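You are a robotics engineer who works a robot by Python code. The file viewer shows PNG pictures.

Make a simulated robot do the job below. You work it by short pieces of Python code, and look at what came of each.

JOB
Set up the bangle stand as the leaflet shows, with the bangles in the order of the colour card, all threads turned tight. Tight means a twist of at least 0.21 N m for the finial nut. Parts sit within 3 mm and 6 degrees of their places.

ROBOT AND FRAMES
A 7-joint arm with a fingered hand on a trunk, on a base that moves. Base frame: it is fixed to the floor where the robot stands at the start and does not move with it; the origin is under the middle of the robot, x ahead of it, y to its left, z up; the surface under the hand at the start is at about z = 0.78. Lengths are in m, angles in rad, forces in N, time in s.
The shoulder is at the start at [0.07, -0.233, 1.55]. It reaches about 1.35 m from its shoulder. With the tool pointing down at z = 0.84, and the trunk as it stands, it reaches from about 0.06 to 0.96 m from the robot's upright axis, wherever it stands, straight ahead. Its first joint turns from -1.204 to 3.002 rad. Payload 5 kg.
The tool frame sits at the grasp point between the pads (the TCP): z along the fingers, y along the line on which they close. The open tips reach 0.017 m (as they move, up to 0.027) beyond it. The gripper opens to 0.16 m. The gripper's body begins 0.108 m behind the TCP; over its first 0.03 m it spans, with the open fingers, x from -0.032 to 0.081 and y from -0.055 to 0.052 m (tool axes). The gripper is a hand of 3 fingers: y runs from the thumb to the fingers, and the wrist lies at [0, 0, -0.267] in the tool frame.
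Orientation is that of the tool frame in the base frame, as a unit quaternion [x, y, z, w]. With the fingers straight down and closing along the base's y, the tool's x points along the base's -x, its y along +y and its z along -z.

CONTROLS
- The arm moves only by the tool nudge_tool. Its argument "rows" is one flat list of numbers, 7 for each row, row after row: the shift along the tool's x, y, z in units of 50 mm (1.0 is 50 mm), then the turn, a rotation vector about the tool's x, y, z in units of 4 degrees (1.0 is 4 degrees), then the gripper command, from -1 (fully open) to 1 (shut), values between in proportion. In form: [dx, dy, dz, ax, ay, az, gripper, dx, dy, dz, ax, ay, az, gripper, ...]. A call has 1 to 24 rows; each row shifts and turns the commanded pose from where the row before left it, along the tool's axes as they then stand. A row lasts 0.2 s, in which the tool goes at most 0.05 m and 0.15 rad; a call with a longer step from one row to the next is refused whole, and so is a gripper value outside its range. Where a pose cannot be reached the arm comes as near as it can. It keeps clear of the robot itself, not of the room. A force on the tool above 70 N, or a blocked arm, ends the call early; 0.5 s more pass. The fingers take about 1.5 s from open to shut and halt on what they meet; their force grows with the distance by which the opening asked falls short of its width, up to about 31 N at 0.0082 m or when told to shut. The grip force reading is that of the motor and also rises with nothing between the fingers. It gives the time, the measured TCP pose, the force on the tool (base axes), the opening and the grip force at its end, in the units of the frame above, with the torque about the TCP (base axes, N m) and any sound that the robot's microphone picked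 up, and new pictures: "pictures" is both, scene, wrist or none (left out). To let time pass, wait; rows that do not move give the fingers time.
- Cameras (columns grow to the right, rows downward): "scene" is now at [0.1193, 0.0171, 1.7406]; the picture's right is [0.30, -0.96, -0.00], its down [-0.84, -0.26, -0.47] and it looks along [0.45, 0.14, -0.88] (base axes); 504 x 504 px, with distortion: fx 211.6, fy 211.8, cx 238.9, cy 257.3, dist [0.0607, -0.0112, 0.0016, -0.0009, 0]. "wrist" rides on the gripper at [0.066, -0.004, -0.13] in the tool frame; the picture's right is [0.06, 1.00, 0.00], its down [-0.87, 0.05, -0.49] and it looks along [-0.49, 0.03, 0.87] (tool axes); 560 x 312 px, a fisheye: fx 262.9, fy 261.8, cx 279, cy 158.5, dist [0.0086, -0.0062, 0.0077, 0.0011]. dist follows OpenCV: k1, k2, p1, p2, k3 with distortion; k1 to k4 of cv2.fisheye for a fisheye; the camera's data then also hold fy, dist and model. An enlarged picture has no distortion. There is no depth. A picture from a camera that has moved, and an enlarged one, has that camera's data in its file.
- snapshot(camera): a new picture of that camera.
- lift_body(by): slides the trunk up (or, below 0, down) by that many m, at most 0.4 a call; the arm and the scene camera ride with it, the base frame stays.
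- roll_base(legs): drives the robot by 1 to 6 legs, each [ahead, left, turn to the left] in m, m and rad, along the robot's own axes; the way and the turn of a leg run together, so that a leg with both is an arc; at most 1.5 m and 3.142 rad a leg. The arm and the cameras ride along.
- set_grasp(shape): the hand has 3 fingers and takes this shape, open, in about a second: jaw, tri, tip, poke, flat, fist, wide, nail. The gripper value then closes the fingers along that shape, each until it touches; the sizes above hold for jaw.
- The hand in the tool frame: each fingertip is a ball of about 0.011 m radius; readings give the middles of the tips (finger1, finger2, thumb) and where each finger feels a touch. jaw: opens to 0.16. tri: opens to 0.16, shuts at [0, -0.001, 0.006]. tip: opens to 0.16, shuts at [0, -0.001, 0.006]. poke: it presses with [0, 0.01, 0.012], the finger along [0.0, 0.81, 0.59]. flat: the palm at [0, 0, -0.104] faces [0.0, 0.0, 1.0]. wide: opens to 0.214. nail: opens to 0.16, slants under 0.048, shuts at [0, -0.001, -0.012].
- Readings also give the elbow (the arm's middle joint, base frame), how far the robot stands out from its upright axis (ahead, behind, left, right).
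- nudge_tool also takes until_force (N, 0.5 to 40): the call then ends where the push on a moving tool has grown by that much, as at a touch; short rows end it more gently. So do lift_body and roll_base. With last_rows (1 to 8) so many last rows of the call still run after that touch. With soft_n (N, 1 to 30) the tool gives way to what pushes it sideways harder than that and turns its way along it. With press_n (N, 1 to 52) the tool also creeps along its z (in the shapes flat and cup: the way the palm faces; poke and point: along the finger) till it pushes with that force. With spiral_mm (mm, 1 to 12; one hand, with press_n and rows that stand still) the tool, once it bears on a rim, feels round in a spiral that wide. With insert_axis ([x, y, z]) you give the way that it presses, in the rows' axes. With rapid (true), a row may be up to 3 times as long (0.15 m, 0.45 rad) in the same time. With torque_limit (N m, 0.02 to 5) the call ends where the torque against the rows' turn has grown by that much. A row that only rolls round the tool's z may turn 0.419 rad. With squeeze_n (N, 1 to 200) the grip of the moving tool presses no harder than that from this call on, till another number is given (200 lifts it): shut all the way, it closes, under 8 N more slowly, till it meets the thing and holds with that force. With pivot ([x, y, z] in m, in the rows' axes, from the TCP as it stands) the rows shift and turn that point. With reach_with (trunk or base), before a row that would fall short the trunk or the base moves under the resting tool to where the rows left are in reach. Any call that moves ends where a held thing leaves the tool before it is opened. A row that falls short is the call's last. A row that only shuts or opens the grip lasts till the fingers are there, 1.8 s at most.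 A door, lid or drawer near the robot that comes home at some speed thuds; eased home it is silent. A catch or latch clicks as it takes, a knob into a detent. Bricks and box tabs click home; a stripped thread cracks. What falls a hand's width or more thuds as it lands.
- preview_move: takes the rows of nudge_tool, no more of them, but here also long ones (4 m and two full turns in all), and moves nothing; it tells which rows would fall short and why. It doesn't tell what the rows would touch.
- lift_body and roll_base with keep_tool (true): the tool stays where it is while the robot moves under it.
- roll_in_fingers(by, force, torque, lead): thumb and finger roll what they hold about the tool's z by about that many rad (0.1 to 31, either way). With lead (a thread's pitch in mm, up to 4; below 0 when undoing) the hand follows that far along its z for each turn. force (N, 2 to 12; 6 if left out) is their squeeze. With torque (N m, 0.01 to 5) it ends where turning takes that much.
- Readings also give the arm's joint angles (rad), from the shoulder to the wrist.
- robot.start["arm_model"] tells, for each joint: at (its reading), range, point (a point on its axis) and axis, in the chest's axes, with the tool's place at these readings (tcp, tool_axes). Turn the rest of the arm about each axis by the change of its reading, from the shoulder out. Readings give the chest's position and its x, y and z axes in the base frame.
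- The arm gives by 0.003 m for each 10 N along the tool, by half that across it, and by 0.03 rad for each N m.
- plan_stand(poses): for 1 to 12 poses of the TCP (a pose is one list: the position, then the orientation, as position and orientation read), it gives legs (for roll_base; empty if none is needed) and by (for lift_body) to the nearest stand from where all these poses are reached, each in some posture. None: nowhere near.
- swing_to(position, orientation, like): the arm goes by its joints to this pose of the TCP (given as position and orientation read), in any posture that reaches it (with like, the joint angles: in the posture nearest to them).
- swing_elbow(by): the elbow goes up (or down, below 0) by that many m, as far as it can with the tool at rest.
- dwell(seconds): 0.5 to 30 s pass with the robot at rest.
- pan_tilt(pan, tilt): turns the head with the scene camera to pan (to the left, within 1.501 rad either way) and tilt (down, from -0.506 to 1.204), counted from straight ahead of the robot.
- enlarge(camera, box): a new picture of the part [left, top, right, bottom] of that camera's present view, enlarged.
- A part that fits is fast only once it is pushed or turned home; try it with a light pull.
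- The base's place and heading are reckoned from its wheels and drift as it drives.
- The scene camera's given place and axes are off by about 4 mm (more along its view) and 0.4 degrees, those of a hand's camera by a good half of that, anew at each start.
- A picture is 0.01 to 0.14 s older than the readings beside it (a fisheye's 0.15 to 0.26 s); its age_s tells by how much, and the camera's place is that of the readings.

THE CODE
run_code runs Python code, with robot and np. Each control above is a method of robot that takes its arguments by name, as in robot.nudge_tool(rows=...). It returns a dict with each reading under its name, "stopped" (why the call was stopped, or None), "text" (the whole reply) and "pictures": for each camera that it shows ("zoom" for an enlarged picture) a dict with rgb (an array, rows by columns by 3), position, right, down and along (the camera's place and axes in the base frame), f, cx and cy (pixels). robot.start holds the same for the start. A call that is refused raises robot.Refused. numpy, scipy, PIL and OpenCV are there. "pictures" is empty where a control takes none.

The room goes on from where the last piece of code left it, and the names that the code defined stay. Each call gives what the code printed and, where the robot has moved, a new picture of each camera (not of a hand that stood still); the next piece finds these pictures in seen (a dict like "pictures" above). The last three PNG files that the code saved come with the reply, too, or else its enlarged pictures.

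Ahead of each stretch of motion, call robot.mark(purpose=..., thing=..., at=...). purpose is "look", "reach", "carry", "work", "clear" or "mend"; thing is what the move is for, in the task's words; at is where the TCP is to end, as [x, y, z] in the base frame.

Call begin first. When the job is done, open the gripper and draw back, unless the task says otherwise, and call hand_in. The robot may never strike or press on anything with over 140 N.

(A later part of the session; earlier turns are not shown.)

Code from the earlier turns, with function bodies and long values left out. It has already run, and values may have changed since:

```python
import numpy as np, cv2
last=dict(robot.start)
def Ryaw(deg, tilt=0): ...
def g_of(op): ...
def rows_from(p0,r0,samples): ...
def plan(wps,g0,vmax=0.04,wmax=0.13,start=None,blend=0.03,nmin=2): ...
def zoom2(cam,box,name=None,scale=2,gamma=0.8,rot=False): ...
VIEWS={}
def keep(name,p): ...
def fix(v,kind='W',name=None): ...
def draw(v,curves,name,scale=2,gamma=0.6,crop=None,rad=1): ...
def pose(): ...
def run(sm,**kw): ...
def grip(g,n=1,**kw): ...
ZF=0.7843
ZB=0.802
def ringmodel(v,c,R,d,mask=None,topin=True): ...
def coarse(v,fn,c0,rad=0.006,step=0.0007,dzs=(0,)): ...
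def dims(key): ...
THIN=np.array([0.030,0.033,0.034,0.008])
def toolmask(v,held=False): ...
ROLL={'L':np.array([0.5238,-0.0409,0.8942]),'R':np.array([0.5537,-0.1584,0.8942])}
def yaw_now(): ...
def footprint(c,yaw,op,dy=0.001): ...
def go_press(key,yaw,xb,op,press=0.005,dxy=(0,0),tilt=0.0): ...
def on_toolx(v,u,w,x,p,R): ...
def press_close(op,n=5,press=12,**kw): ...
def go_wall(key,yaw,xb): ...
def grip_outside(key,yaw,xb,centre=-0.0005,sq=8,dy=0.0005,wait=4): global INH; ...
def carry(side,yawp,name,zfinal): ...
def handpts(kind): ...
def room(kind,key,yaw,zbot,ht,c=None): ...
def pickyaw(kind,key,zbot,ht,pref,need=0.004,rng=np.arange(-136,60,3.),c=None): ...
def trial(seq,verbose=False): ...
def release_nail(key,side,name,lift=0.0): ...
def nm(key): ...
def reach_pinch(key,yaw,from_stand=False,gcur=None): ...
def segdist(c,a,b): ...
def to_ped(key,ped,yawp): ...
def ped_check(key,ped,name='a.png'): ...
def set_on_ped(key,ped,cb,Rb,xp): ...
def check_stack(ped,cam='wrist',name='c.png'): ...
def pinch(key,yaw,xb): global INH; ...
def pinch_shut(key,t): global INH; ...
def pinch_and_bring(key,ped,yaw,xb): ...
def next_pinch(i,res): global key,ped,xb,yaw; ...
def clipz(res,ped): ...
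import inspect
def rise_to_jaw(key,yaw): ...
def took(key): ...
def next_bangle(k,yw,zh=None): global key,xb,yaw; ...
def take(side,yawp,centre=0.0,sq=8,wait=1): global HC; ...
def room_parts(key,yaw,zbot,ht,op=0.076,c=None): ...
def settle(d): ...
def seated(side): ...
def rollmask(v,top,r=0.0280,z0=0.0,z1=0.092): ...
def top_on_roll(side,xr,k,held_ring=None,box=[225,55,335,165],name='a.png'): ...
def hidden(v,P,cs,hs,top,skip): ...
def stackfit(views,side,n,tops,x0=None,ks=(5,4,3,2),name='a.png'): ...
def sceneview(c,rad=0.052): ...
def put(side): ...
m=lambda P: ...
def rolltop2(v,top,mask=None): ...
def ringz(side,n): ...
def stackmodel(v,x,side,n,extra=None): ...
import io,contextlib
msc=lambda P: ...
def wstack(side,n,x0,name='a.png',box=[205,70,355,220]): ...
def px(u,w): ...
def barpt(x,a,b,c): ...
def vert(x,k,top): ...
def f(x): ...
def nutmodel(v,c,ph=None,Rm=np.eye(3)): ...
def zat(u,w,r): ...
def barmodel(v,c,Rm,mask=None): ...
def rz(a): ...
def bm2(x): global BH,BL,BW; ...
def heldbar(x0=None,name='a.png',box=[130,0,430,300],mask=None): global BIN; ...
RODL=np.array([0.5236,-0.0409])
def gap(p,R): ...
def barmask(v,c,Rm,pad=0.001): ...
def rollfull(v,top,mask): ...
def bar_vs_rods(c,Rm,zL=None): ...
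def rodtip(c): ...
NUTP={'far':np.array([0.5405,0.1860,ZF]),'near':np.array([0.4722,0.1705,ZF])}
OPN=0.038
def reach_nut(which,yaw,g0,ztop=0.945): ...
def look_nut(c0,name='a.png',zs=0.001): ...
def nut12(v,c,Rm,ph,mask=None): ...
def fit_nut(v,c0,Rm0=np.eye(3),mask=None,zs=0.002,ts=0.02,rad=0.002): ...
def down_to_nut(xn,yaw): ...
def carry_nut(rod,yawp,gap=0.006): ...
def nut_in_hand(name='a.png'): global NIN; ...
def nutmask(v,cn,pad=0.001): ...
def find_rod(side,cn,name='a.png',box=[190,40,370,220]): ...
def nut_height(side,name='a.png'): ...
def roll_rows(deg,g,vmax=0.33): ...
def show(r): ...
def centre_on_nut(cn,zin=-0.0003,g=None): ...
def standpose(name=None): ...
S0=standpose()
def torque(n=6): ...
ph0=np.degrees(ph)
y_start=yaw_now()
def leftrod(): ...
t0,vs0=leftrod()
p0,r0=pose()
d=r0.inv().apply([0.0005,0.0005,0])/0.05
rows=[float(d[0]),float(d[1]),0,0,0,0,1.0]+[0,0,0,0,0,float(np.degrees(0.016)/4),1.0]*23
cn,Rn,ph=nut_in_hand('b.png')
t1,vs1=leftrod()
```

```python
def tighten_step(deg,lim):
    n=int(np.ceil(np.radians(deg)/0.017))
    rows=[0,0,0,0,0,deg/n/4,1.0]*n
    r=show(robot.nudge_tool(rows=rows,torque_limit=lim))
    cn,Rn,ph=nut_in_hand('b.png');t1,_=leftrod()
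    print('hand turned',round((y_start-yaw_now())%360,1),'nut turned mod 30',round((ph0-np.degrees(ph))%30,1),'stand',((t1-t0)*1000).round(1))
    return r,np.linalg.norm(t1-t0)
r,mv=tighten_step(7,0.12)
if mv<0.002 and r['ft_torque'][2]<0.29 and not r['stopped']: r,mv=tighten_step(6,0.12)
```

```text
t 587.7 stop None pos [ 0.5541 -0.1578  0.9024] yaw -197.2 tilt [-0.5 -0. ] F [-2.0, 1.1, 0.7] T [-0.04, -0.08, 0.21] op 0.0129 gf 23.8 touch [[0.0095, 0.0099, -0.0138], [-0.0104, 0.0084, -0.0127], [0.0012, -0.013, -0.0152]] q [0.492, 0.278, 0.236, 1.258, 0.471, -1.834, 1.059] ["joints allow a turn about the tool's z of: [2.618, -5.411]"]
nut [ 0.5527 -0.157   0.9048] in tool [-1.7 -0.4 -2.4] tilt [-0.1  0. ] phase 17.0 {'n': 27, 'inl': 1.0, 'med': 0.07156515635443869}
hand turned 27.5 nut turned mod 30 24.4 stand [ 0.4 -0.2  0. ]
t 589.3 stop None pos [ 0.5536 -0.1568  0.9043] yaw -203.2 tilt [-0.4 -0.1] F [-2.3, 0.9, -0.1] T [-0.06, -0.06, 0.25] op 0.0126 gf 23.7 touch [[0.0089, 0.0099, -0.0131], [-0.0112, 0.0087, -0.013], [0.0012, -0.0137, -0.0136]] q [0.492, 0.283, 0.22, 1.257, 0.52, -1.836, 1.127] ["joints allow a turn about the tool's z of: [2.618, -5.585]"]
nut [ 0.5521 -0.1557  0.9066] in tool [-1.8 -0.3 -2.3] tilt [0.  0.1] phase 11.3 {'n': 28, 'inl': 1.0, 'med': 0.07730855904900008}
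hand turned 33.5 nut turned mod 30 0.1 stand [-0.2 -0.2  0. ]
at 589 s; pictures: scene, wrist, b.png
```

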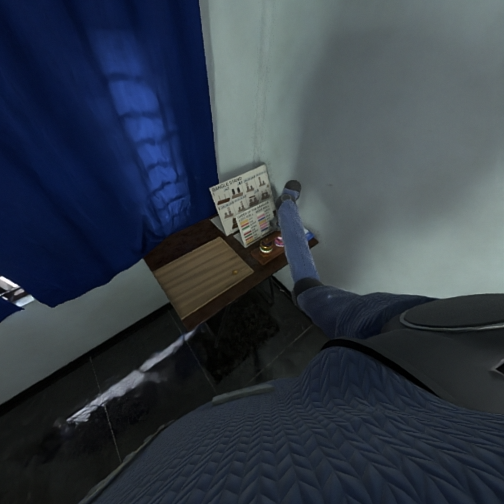

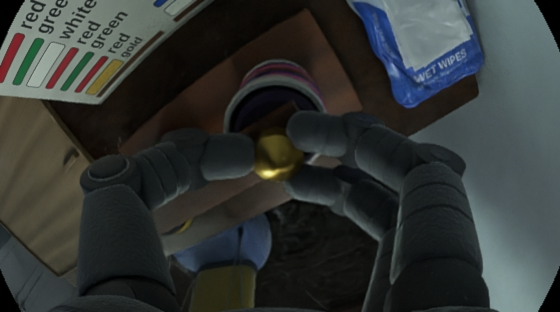

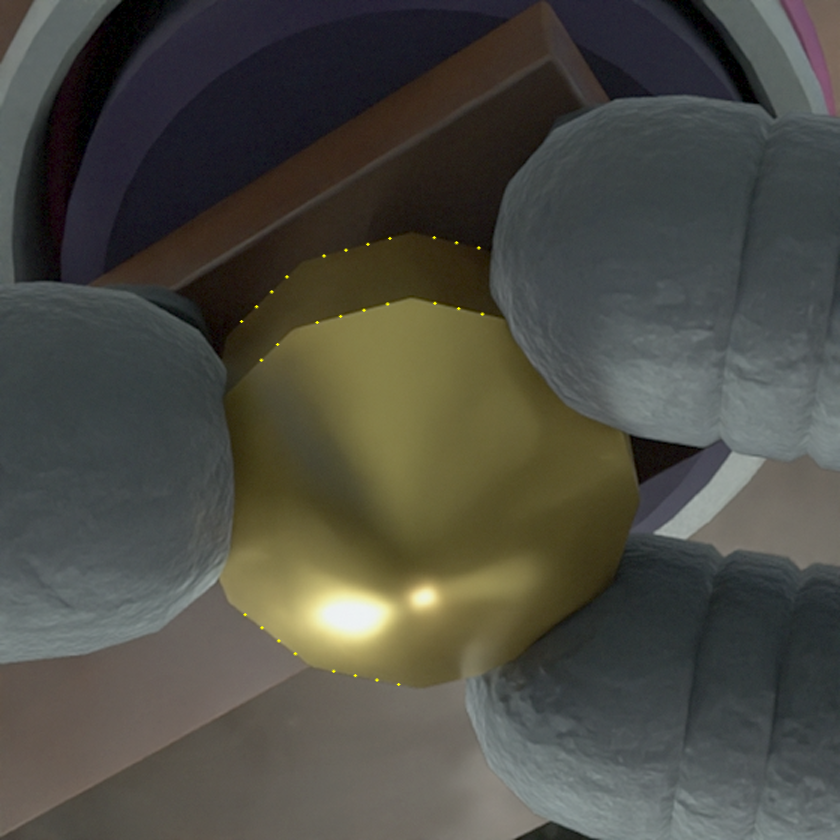

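```python
r,mv=tighten_step(12,0.13)
rr=robot.dwell(seconds=0.5);print(rr['ft_torque'],rr['ft_force'],[l for l in rr['text'].split('\n') if 'mean' in l])
```

```text
t 592.5 stop None pos [ 0.5537 -0.1563  0.9045] yaw -215.1 tilt [ 0.1 -0.1] F [-3.4, -1.5, 0.2] T [-0.02, -0.03, 0.3] op 0.0125 gf 24.3 touch [[0.0091, 0.0102, -0.0128], [-0.0107, 0.0095, -0.0136], [0.0009, -0.0134, -0.014]] q [0.497, 0.291, 0.192, 1.246, 0.614, -1.838, 1.262] ["joints allow a turn about the tool's z of: [2.269, -5.76]"]
nut [ 0.5522 -0.1554  0.9068] in tool [-1.8  0.1 -2.3] tilt [-0.2  0.1] phase 0.4 {'n': 24, 'inl': 1.0, 'med': 0.05261024034687806}
hand turned 45.4 nut turned mod 30 11.0 stand [0. 0. 0.]
[-0.04, -0.05, 0.28] [-2.3, -1.6, -0.4] ['mean force: [-3.33, -2.13, -0.31]']
at 593 s; pictures: scene, wrist, b.png
```

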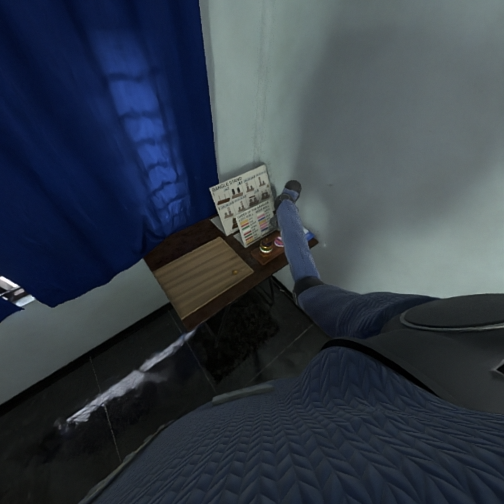

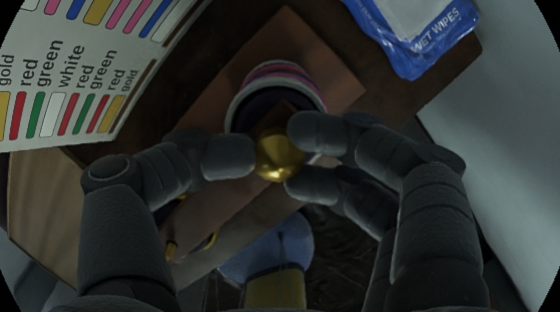

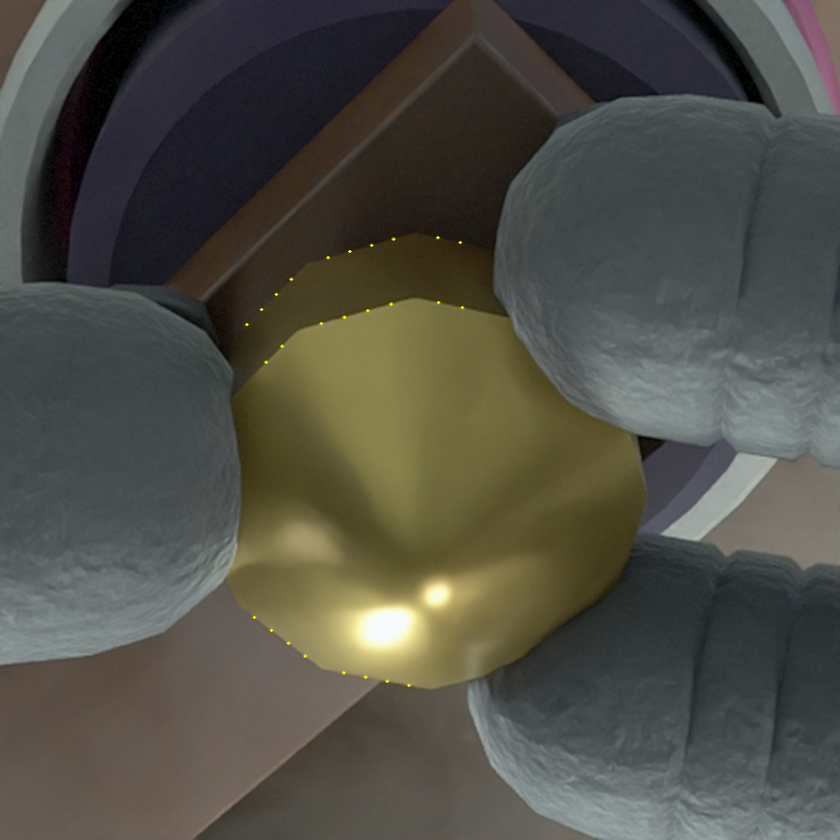

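```python
p0,r0=pose();robot.mark(purpose='clear',thing='finial nut on the right rod',at=[float(p0[0]),float(p0[1]),0.945])
r=grip(g_of(OPN),squeeze_n=20)
NIN=np.array([-0.0016,-0.0003,-0.0023]);cn,Rn,ph=nut_in_hand(None);PH_R=np.degrees(ph)%30
Y0=-0.0003;XB=0.0015
def reach_nut(which,yaw,ztop=0.948):
    p0,r0=pose();R=Ryaw(yaw);y0=yaw_now();g=g_of(OPN)
    tgt=np.r_[(NUTP[which]-R.apply([0,Y0,0]))[:2],ZF+0.034]
    d=tgt-p0;d[2]=0;L=np.linalg.norm(d);e=d/L
    w1=np.r_[p0[:2],ztop];L2=max(0.05,(np.r_[RODL,0]-w1)@e+0.075)
    wps=[(w1,Ryaw(y0+8),g),(np.r_[(w1+e*L2)[:2],ztop-0.004],Ryaw(y0+(yaw-y0)*0.56),g),(np.r_[(tgt-e*0.015)[:2],ZF+0.064],Ryaw(y0+(yaw-y0)*0.98),g),(tgt,R,g)]
    sm=plan(wps,g,vmax=0.04,wmax=0.146,blend=0.014)
    pv=robot.preview_move(rows=rows_from(*pose(),sm))['text'] if len(sm)<=24 else 'too long'
    if 'every row' not in pv: print(len(sm),pv);return None
    robot.mark(purpose='reach',thing='finial nut',at=[float(tgt[0]),float(tgt[1]),0.785])
    return run(sm,squeeze_n=20)
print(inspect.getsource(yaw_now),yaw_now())
yaw=-62
r=reach_nut('near',yaw)
if r and not r['stopped']: xn=look_nut(NUTP['near'])
```

```text
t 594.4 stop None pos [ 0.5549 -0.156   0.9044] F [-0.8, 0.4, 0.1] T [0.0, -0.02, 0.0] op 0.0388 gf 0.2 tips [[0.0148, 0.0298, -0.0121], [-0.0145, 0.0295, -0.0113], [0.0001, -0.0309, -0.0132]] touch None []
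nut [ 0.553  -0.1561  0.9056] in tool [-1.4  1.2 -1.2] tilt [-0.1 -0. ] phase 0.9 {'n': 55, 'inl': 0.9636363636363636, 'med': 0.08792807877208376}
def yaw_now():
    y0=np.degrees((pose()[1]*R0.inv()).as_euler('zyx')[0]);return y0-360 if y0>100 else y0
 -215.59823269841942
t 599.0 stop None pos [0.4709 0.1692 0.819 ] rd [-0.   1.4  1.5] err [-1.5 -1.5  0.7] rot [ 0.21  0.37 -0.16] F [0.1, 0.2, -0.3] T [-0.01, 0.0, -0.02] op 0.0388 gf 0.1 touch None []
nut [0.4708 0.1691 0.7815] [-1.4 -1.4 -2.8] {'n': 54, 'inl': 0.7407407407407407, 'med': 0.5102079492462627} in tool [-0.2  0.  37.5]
at 599 s; pictures: scene, wrist, a.png
```

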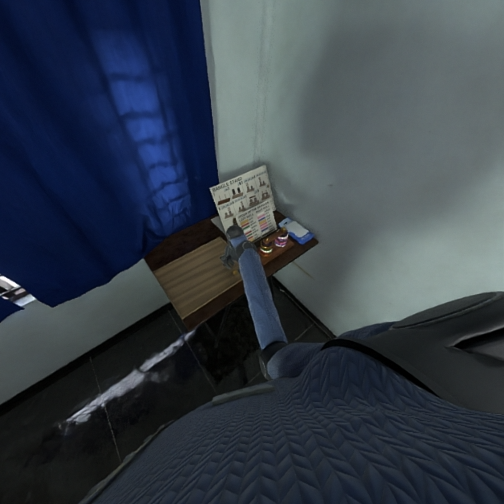

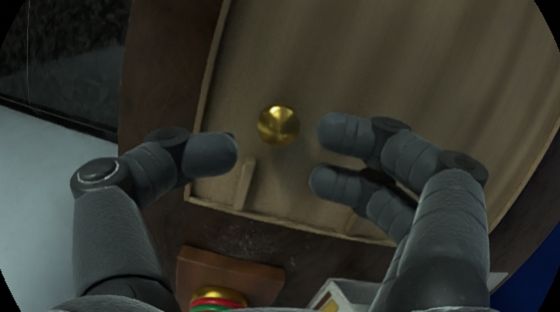

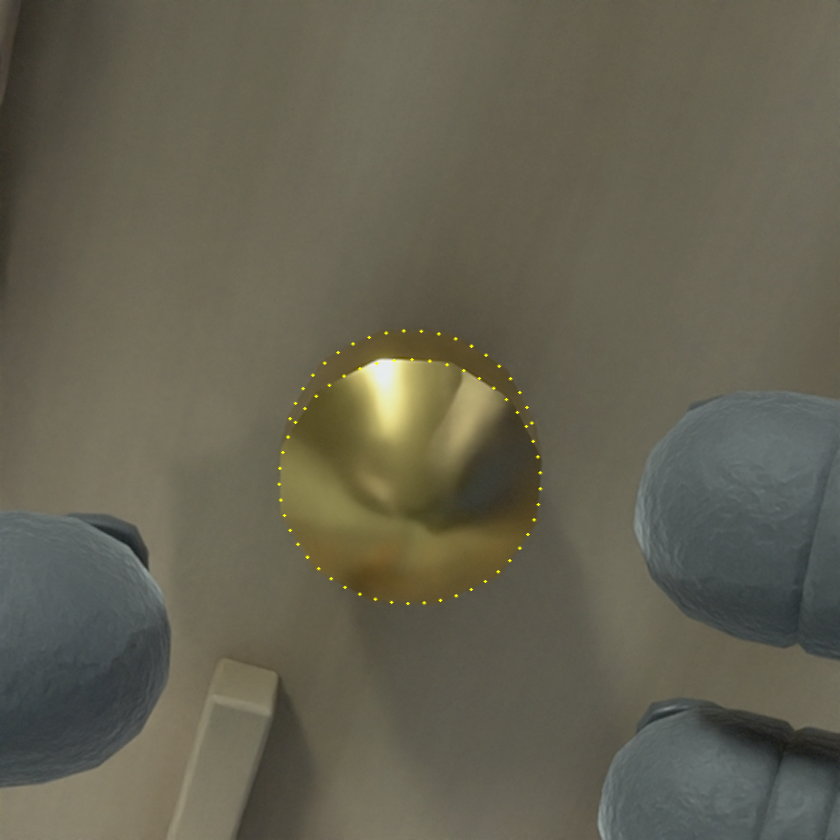

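```python
v=fix(VIEWS['tmp'],'W');cn,Rn,ph,info=fit_nut(v,xn,mask=toolmask(v),ts=0.002);p,R=pose();print(cn,np.degrees(ph),info,R.inv().apply(cn-p)*1000)
xn=cn+Ryaw(yaw).apply([0.0011,0,0])
r=down_to_nut(xn,yaw)
p,R=pose();v=fix(keep('tmp',zoom2('wrist',[228,100,328,200])),'W');tm=toolmask(v)
cn,Rn,ph,info=fit_nut(v,p+R.apply([-0.001,Y0,-0.0015]),mask=tm,rad=0.004,ts=0.002);t=R.inv().apply(cn-p);print('before the grip',t*1000,info)
P,T,k=nut12(v,cn,Rn,ph,tm);draw(v,[P[k]],'b.png',scale=1.5)
if t[2]<0.001 and abs(t[0]+0.001)<0.003 and abs(t[1]-Y0)<0.004:
    r=grip(1.0,squeeze_n=8,press_n=3)
    NIN=np.array([t[0],-0.0005,-0.002]);cn,Rn,ph=nut_in_hand('a.png')
```

```text
[0.4705 0.1698 0.7833] 13.968672681760752 {'n': 49, 'inl': 1.0, 'med': 0.10348935619003773} [ 0.532  -0.0105 35.6684]
t 601.5 stop stopped in row 9: the force on the tool changed by as much as was asked; the commanded pose now lies on the row's line, as far along as the tool got pos [0.4745 0.172  0.7851] rd [-1.5 -0.4  0. ] err [4.3 1.1 5.8] rot [ 0.07 -0.08 -0.31] F [-0.3, 0.6, 0.0] T [-0.01, -0.04, -0.01] op 0.0383 gf 0.0 touch None []
before the grip [-1.3477 -3.5425 -1.3447] {'n': 56, 'inl': 1.0, 'med': 0.12767664003081441}
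t 603.1 stop None pos [0.4732 0.1721 0.7837] F [-0.3, 0.8, 1.5] T [0.0, -0.07, 0.02] op 0.0173 gf 8.2 tips [[0.0153, 0.0173, -0.0128], [-0.0152, 0.0167, -0.012], [-0.0003, -0.0223, -0.0136]] touch [[0.0103, 0.0116, -0.0116], [-0.0105, 0.0129, -0.0111], [0.0006, -0.0126, -0.0162]] []
nut [0.4741 0.1704 0.7867] in tool [-1.9  0.  -3. ] tilt [0.4 0.6] phase 13.3 {'n': 27, 'inl': 1.0, 'med': 0.0891407212351172}
at 603 s; pictures: scene, wrist, b.png, a.png
```

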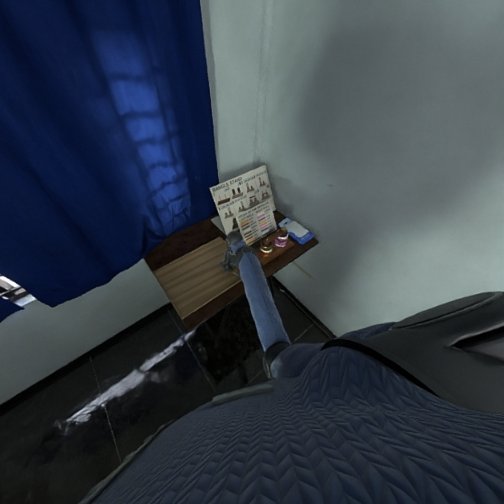

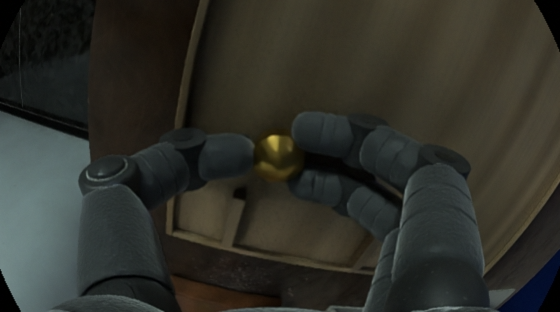

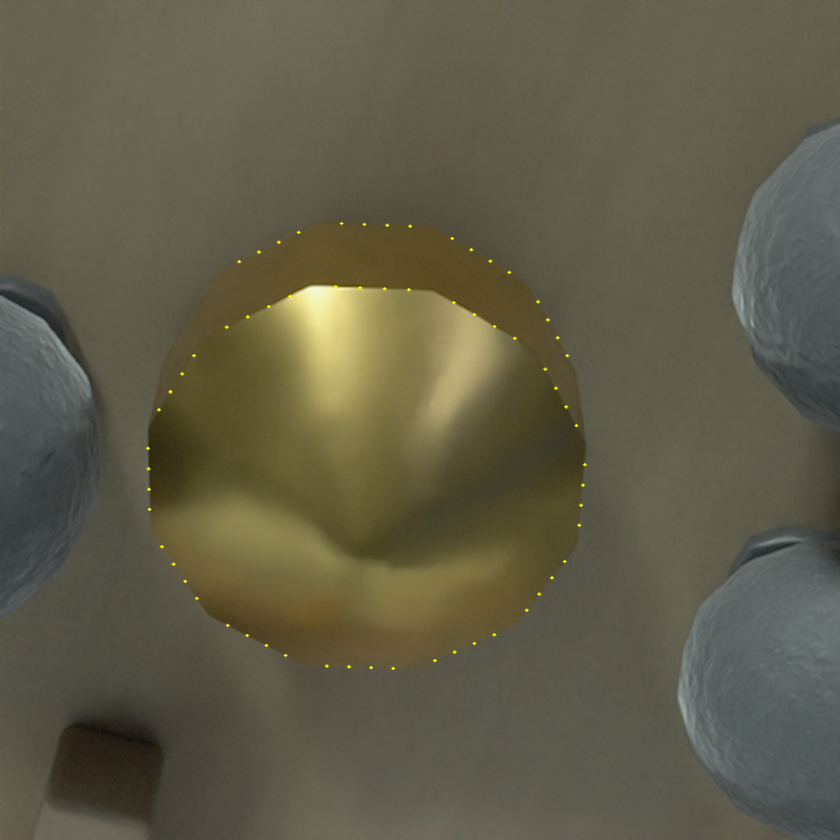

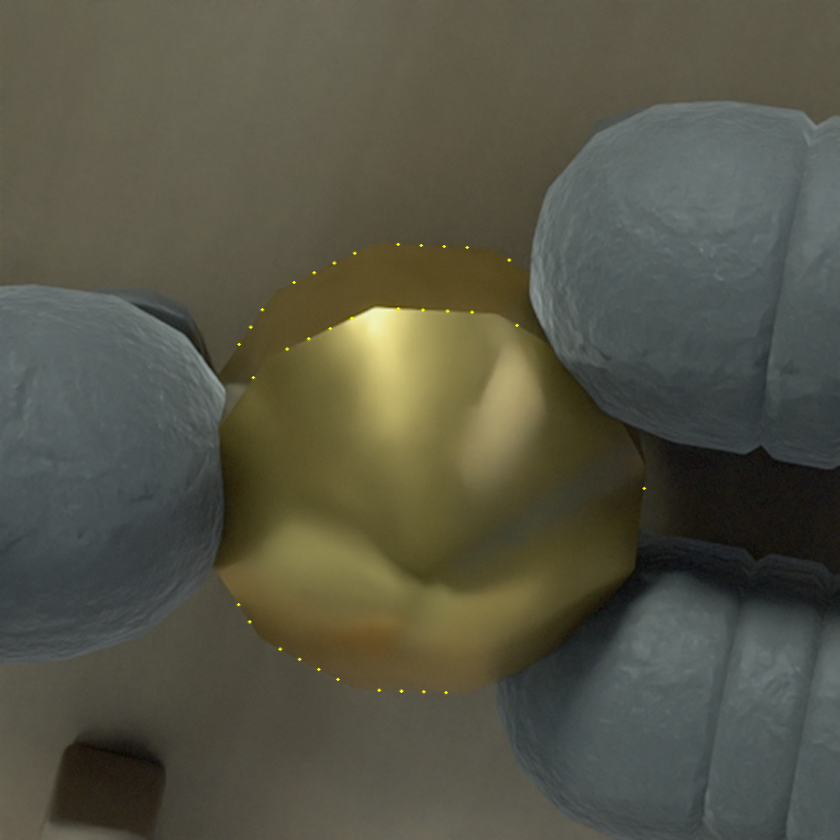

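```python
XB=0.0013
yp=-20
r=carry_nut(RODL-Ryaw(yp).apply([XB,0,0])[:2],yp,gap=0.007)
cn,Rn,ph=nut_in_hand('b.png');rod=find_rod('L',cn)
p,R=pose();print('to go',((rod-cn-R.apply([XB,0,0]))*1000).round(1))
vs=nut_height('L','c.png')
```

```text
t 606.0 stop None pos [ 0.5224 -0.0401  0.9217] rd [-0.5  0.4 -1.3] err [-0.6  0.6 -0.2] rot [-0.23  0.13  0.15] F [0.5, -0.2, -0.2] T [-0.01, -0.03, 0.01] op 0.0162 gf 8.1 touch [[0.0089, 0.0112, -0.0136], [-0.0102, 0.0116, -0.0135], [0.0001, -0.0123, -0.0147]] []
nut [ 0.5243 -0.0401  0.9244] in tool [-1.8  0.7 -2.7] tilt [0.7 0.4] phase 25.1 {'n': 33, 'inl': 1.0, 'med': 0.1174229108497648}
shift [ 1.   0.1 -0.2  0.9 -0.4 -0.2] {'n': 134, 'inl': 0.8582089552238806, 'med': 0.15262812460186748} rod tip [ 0.5249 -0.0407  0.9176] rod - nut [ 0.6 -0.6 -6.8]
to go [ 1.8 -1.1 -6.8]
at 606 s; pictures: scene, wrist, b.png, a.png, c.png
```

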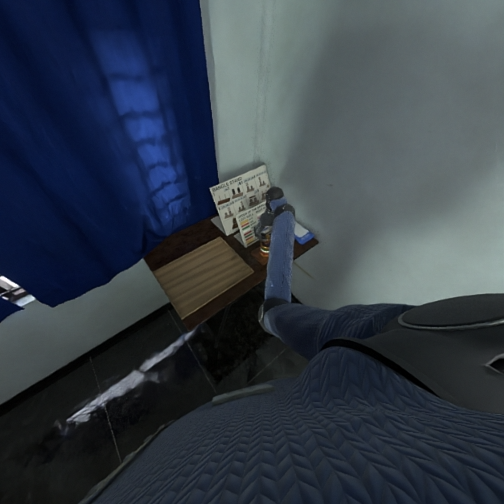

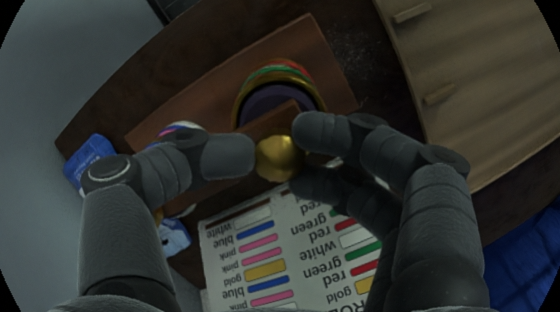

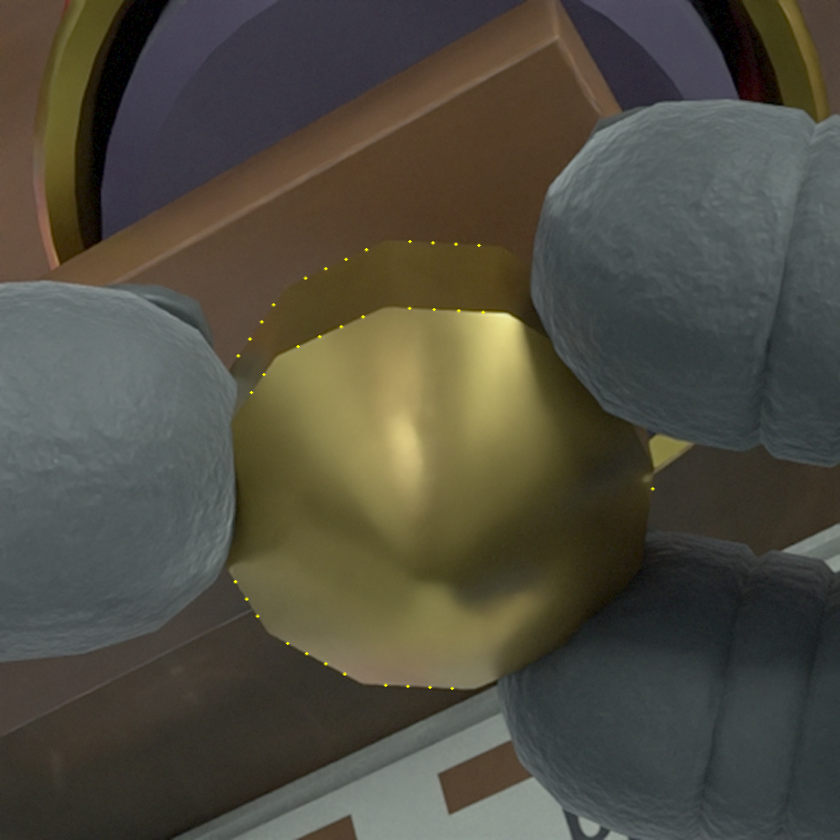

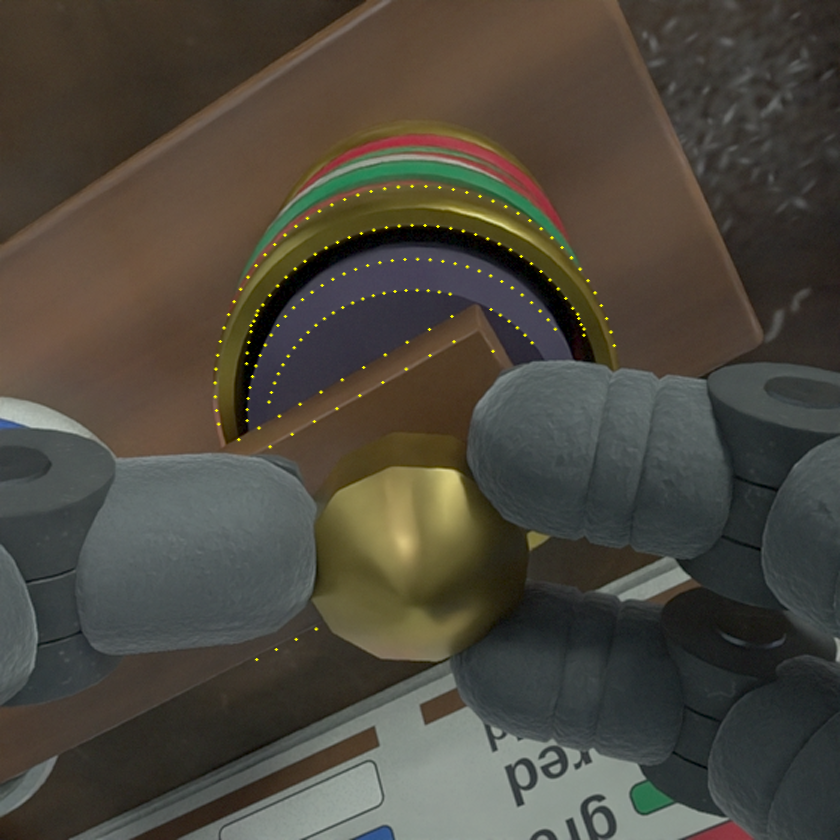

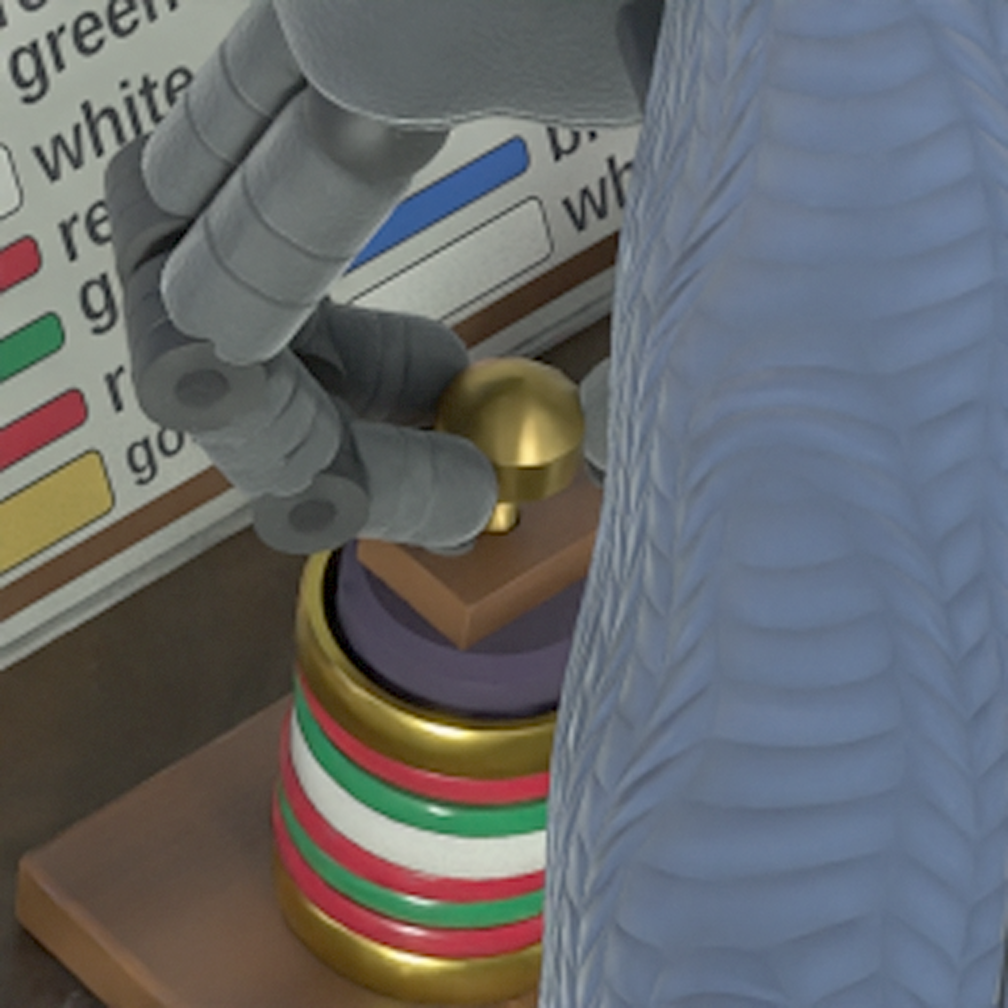

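```python
p0,r0=pose();d=np.array([0.0015,-0.0010,0])
sm=[(p0+d*0.8-[0,0,0.002],r0,1)]+[(p0+d-[0,0,dz],r0,1) for dz in (0.0045,0.007,0.0095,0.012,0.014,0.016,0.018)]
r=run(sm,until_force=2.5)
cn,Rn,ph=nut_in_hand('b.png');rod=find_rod('L',cn)
vs=nut_height('L','c.png')
```

```text
t 607.8 stop stopped in row 7: the force on the tool changed by as much as was asked; the commanded pose now lies on the row's line, as far along as the tool got pos [ 0.5237 -0.0418  0.9092] rd [ 1.2 -0.2  0.8] err [-0.1 -0.7  5.5] rot [ 0.03 -0.12 -0.08] F [-3.6, 0.0, -3.8] T [-0.02, -0.06, -0.01] op 0.0157 gf 7.8 touch [[0.0092, 0.0118, -0.0138], [-0.0099, 0.0109, -0.0123], [-0.0011, -0.0132, -0.015]] []
nut [ 0.5251 -0.0417  0.9115] in tool [-1.3  0.6 -2.2] tilt [-0.  -0.2] phase -4.8 {'n': 28, 'inl': 1.0, 'med': 0.032776233590922535}
shift [ 0.6 -0.6 -1.6  1.  -0.4 -0.1] {'n': 137, 'inl': 0.8905109489051095, 'med': 0.34179028359996494} rod tip [ 0.5245 -0.0414  0.9162] rod - nut [-0.7  0.3  4.7]
at 608 s; pictures: scene, wrist, b.png, a.png, c.png
```

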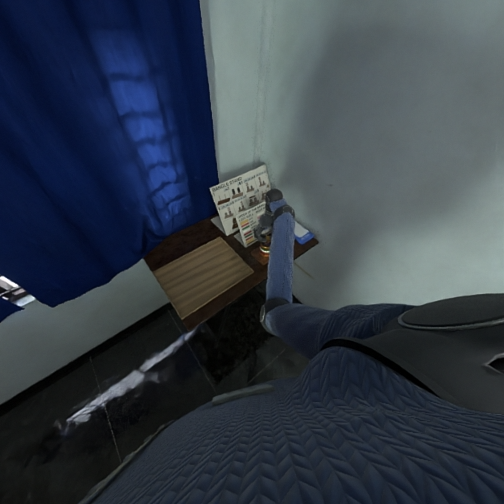

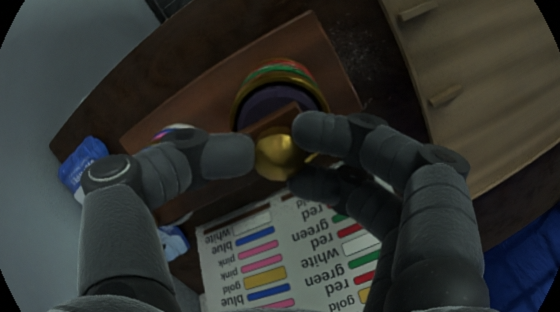

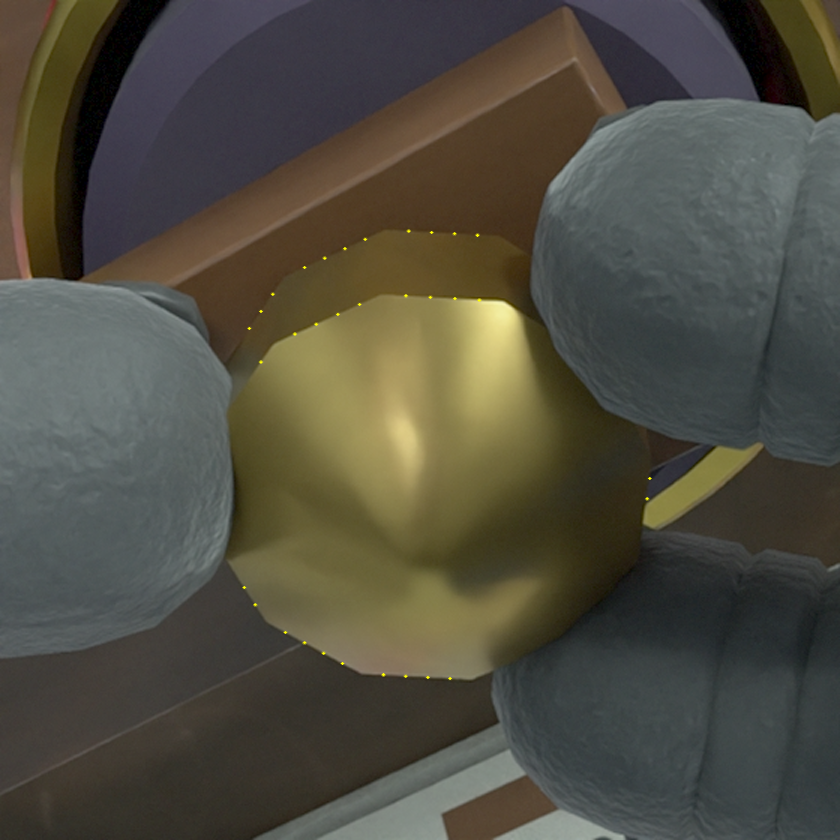

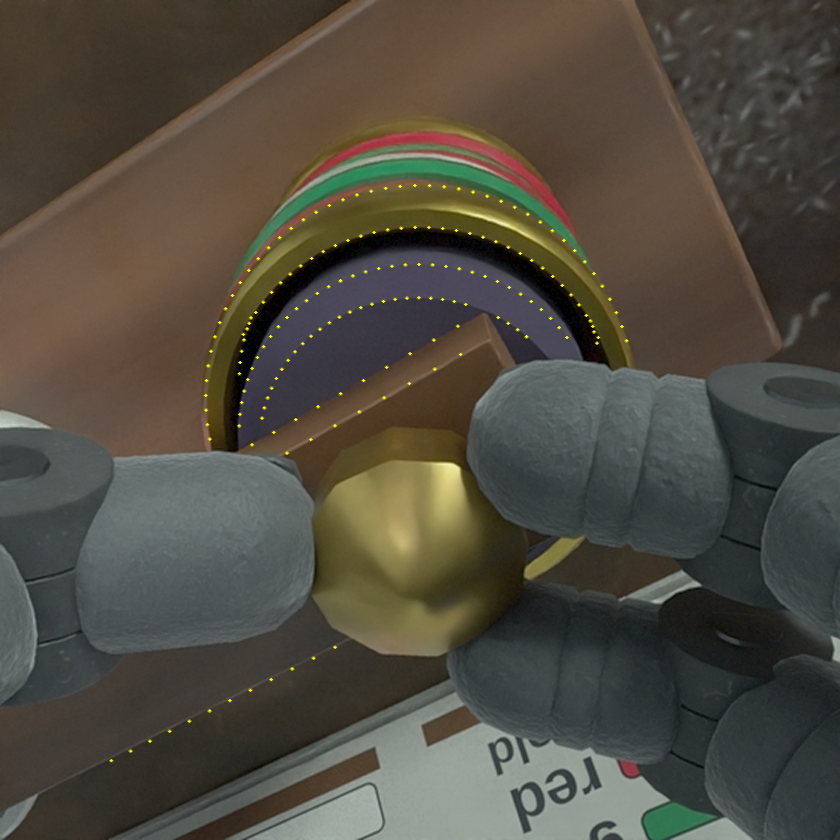

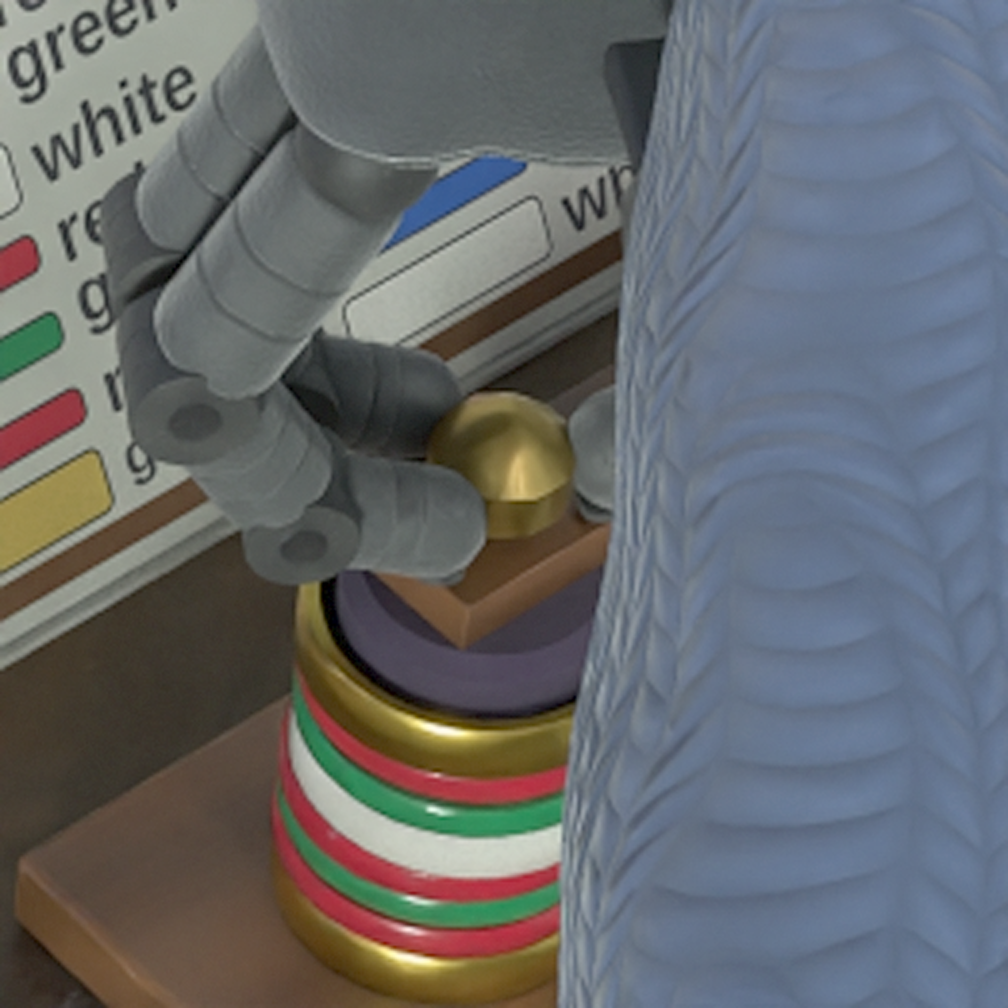

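```python
p0,r0=pose();robot.mark(purpose='work',thing='finial nut on the left rod',at=[float(p0[0]),float(p0[1]),0.905])
ph0=np.degrees(ph);TURN=0.0
def stroke(deg,pre=None,lim=0.10,vmax=0.26):
    global TURN,cn,ph
    rows=roll_rows(deg,1.0,vmax=vmax)
    if pre is not None: rows=[float(x)/0.05 for x in pre]+[0,0,0,1.0]+rows
    pv=robot.preview_move(rows=rows)['text']
    if 'every row' not in pv: print(pv);return None
    ya=yaw_now();r=show(robot.nudge_tool(rows=rows,torque_limit=lim,squeeze_n=8))
    dy=(ya-yaw_now())%360;TURN+=dy
    cn,Rn,ph=nut_in_hand('b.png');print('stroke',round(dy,1),'hand total',round(TURN,1),'nut lag mod 30',round((TURN-(ph0-np.degrees(ph))+15)%30-15,1))
    return r
r=stroke(270,pre=[0.0004,0,0.0015])
```

```text
t 612.4 stop None pos [ 0.5255 -0.0414  0.9082] yaw 69.8 tilt [-0.  -0.3] F [3.5, -2.0, -3.6] T [0.0, 0.02, 0.06] op 0.0151 gf 7.6 touch [[0.0097, 0.0112, -0.0136], [-0.0101, 0.0102, -0.0133], [0.0001, -0.0128, -0.0139]] q [0.421, 0.36, -0.145, 1.414, 1.042, -2.011, 2.473] ["joints allow a turn about the tool's z of: [0.524, -6.283]"]
nut [ 0.5263 -0.04    0.9104] in tool [-1.6 -0.3 -2.2] tilt [ 0.4 -0.1] phase 26.5 {'n': 31, 'inl': 1.0, 'med': 0.09490930032323819}
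stroke 270.3 hand total 270.3 nut lag mod 30 1.6
at 612 s; pictures: scene, wrist, b.png
```

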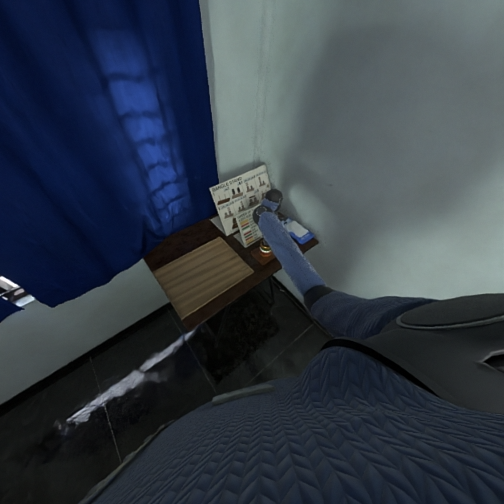

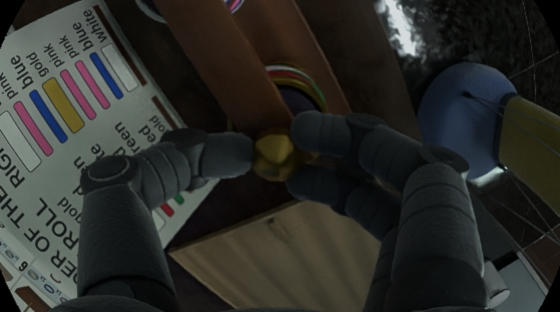

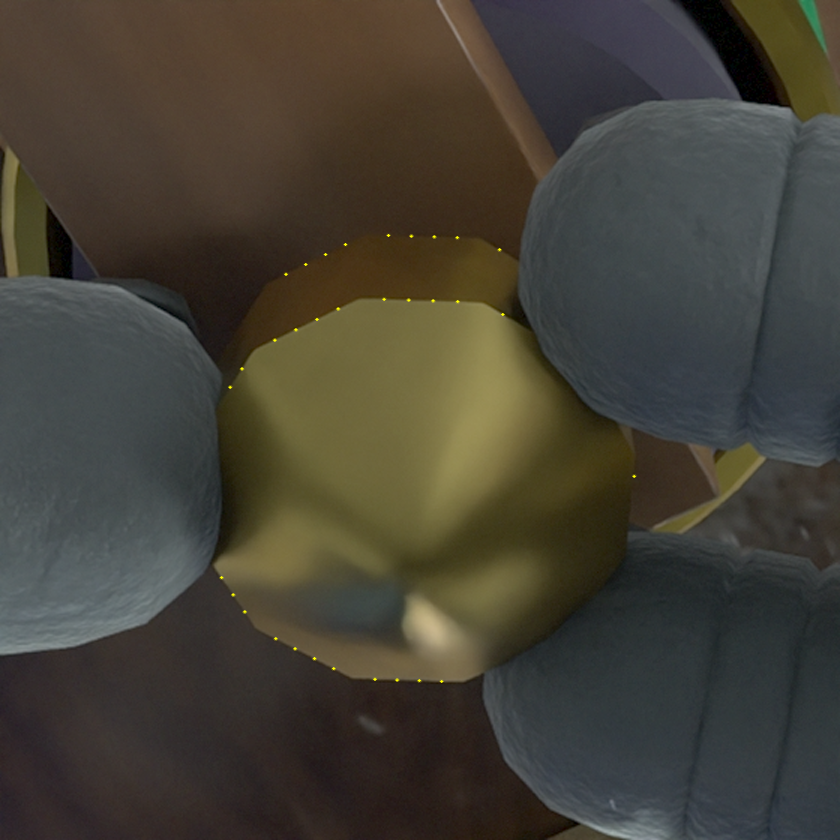

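```python
GW=g_of(0.034)
def wind_back(deg,dz=0.0):
    global cn,ph,NIN
    rows=[0,0,0,0,0,0,GW]
    if dz: rows+=[0,0,dz/0.05,0,0,-1.0,GW];deg-=4
    rows+=roll_rows(-deg,GW,vmax=0.36)
    pv=robot.preview_move(rows=rows)['text']
    if 'every row' not in pv: print(pv);return None
    pa=np.degrees(ph);r=show(robot.nudge_tool(rows=rows))
    NIN=NIN-[0,0,dz];cn,Rn,ph=nut_in_hand('b.png');print('nut moved meanwhile',round((pa-np.degrees(ph)+15)%30-15,1),'gap left',round(5.25-TURN/288,1),'nail room',round(NIN[2]*1000+5.25-TURN/288+1.1,1))
    return r
r=wind_back(345,0.002)
```

```text
t 618.5 stop None pos [ 0.5241 -0.0407  0.9062] yaw 55.3 tilt [-0.  -0.5] F [-0.2, 1.1, 0.5] T [0.02, -0.01, -0.01] op 0.0342 gf 0.0 touch None q [0.548, -0.038, 0.742, 1.401, -1.086, -2.019, -2.162] ["joints allow a turn about the tool's z of: [6.283, -0.873]"]
nut [ 0.5256 -0.0392  0.9101] in tool [-2.  -0.4 -4. ] tilt [0.1 0. ] phase 26.1 {'n': 59, 'inl': 0.9830508474576272, 'med': 0.10633069478744167}
nut moved meanwhile 0.4 gap left 4.3 nail room 1.4
at 618 s; pictures: scene, wrist, b.png
```

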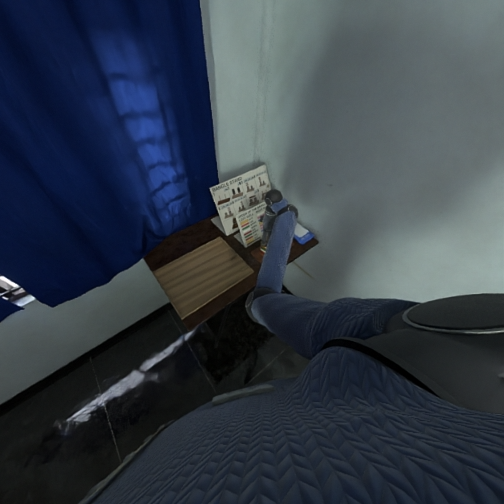

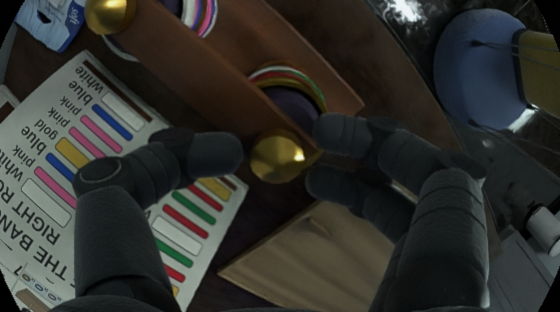

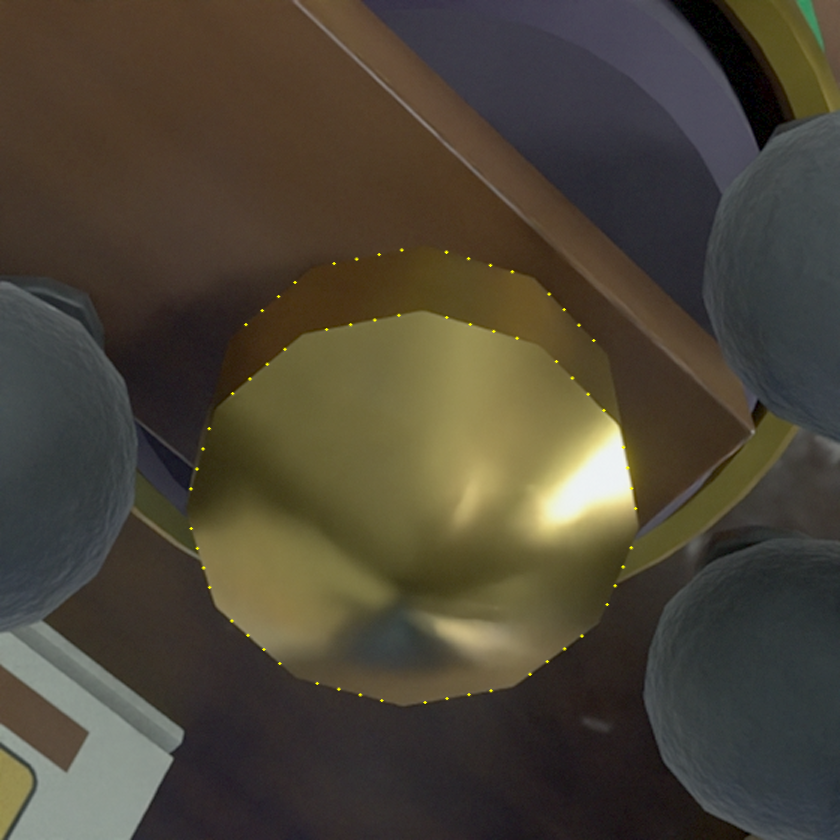

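```python
def stroke(deg,lim=0.10,vmax=0.29):
    global TURN,cn,ph,NIN
    e=NIN[:2]-[-0.0013,-0.0002];rows=[]
    if np.linalg.norm(e)>0.0009: rows+=[float(e[0]/0.05*0.8),float(e[1]/0.05*0.8),0,0,0,0,g_of(0.026)];NIN[:2]-=e*0.8
    rows+=[0,0,0,0,0,0,1.0]+roll_rows(deg,1.0,vmax=vmax)
    pv=robot.preview_move(rows=rows)['text']
    if 'every row' not in pv: print(pv);return None
    ya=yaw_now();pa=np.degrees(ph);r=show(robot.nudge_tool(rows=rows,torque_limit=lim,squeeze_n=8))
    dy=(ya-yaw_now())%360;TURN+=dy
    cn,Rn,ph=nut_in_hand('b.png');print('stroke',round(dy,1),'hand total',round(TURN,1),'nut lag mod 30',round((dy-(pa-np.degrees(ph))+15)%30-15,1))
    return r
r=stroke(325)
if r and not r['stopped'] and np.linalg.norm(r['ft_force'])<9:
    r=wind_back(310)
    if r and not r['stopped']: r=stroke(310)
vs=nut_height('L','c.png')
```

```text
t 624.6 stop None pos [ 0.5228 -0.0419  0.9065] yaw 90.2 tilt [-0.  -0.5] F [4.6, 1.0, 0.3] T [-0.05, 0.05, 0.0] op 0.0132 gf 7.6 touch [[0.0102, 0.0093, -0.0124], [-0.0093, 0.0085, -0.0135], [-0.0008, -0.0141, -0.0154]] q [0.414, 0.347, -0.124, 1.421, 1.0, -1.997, 2.147] ["joints allow a turn about the tool's z of: [0.873, -6.283]"]
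nut [ 0.5242 -0.0408  0.9092] in tool [-1.1 -1.4 -2.7] tilt [0.2 0.1] phase 16.8 {'n': 24, 'inl': 1.0, 'med': 0.059316076210785704}
stroke 325.1 hand total 595.4 nut lag mod 30 -14.1
t 630.1 stop None pos [ 0.5238 -0.0417  0.9085] yaw 40.4 tilt [-0.  -0.2] F [-0.4, -0.7, 0.6] T [0.03, 0.02, 0.01] op 0.0338 gf 0.1 touch None q [0.532, -0.03, 0.712, 1.414, -1.011, -2.004, -1.955] ["joints allow a turn about the tool's z of: [6.283, -1.047]"]
nut [ 0.5254 -0.0418  0.9104] in tool [-1.2 -1.1 -1.9] tilt [ 0.2 -0.1] phase 16.9 {'n': 56, 'inl': 1.0, 'med': 0.08627545464809275}
nut moved meanwhile -0.1 gap left 3.2 nail room 2.4
t 636.0 stop None pos [ 0.524  -0.0405  0.9072] yaw 90.0 tilt [-0.3 -0.6] F [3.9, 2.6, -0.1] T [-0.03, 0.04, -0.03] op 0.015 gf 7.5 touch [[0.0091, 0.0098, -0.0129], [-0.0099, 0.0098, -0.0135], [0.0002, -0.0126, -0.0157]] q [0.419, 0.354, -0.14, 1.41, 1.023, -2.002, 2.136] ["joints allow a turn about the tool's z of: [0.873, -6.283]"]
nut [ 0.5245 -0.039   0.9094] in tool [-1.5 -0.5 -2.2] tilt [0.4 0.1] phase 15.7 {'n': 31, 'inl': 0.967741935483871, 'med': 0.08871430747502088}
stroke 310.4 hand total 905.8 nut lag mod 30 9.1
at 636 s; pictures: scene, wrist, b.png, c.png
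```

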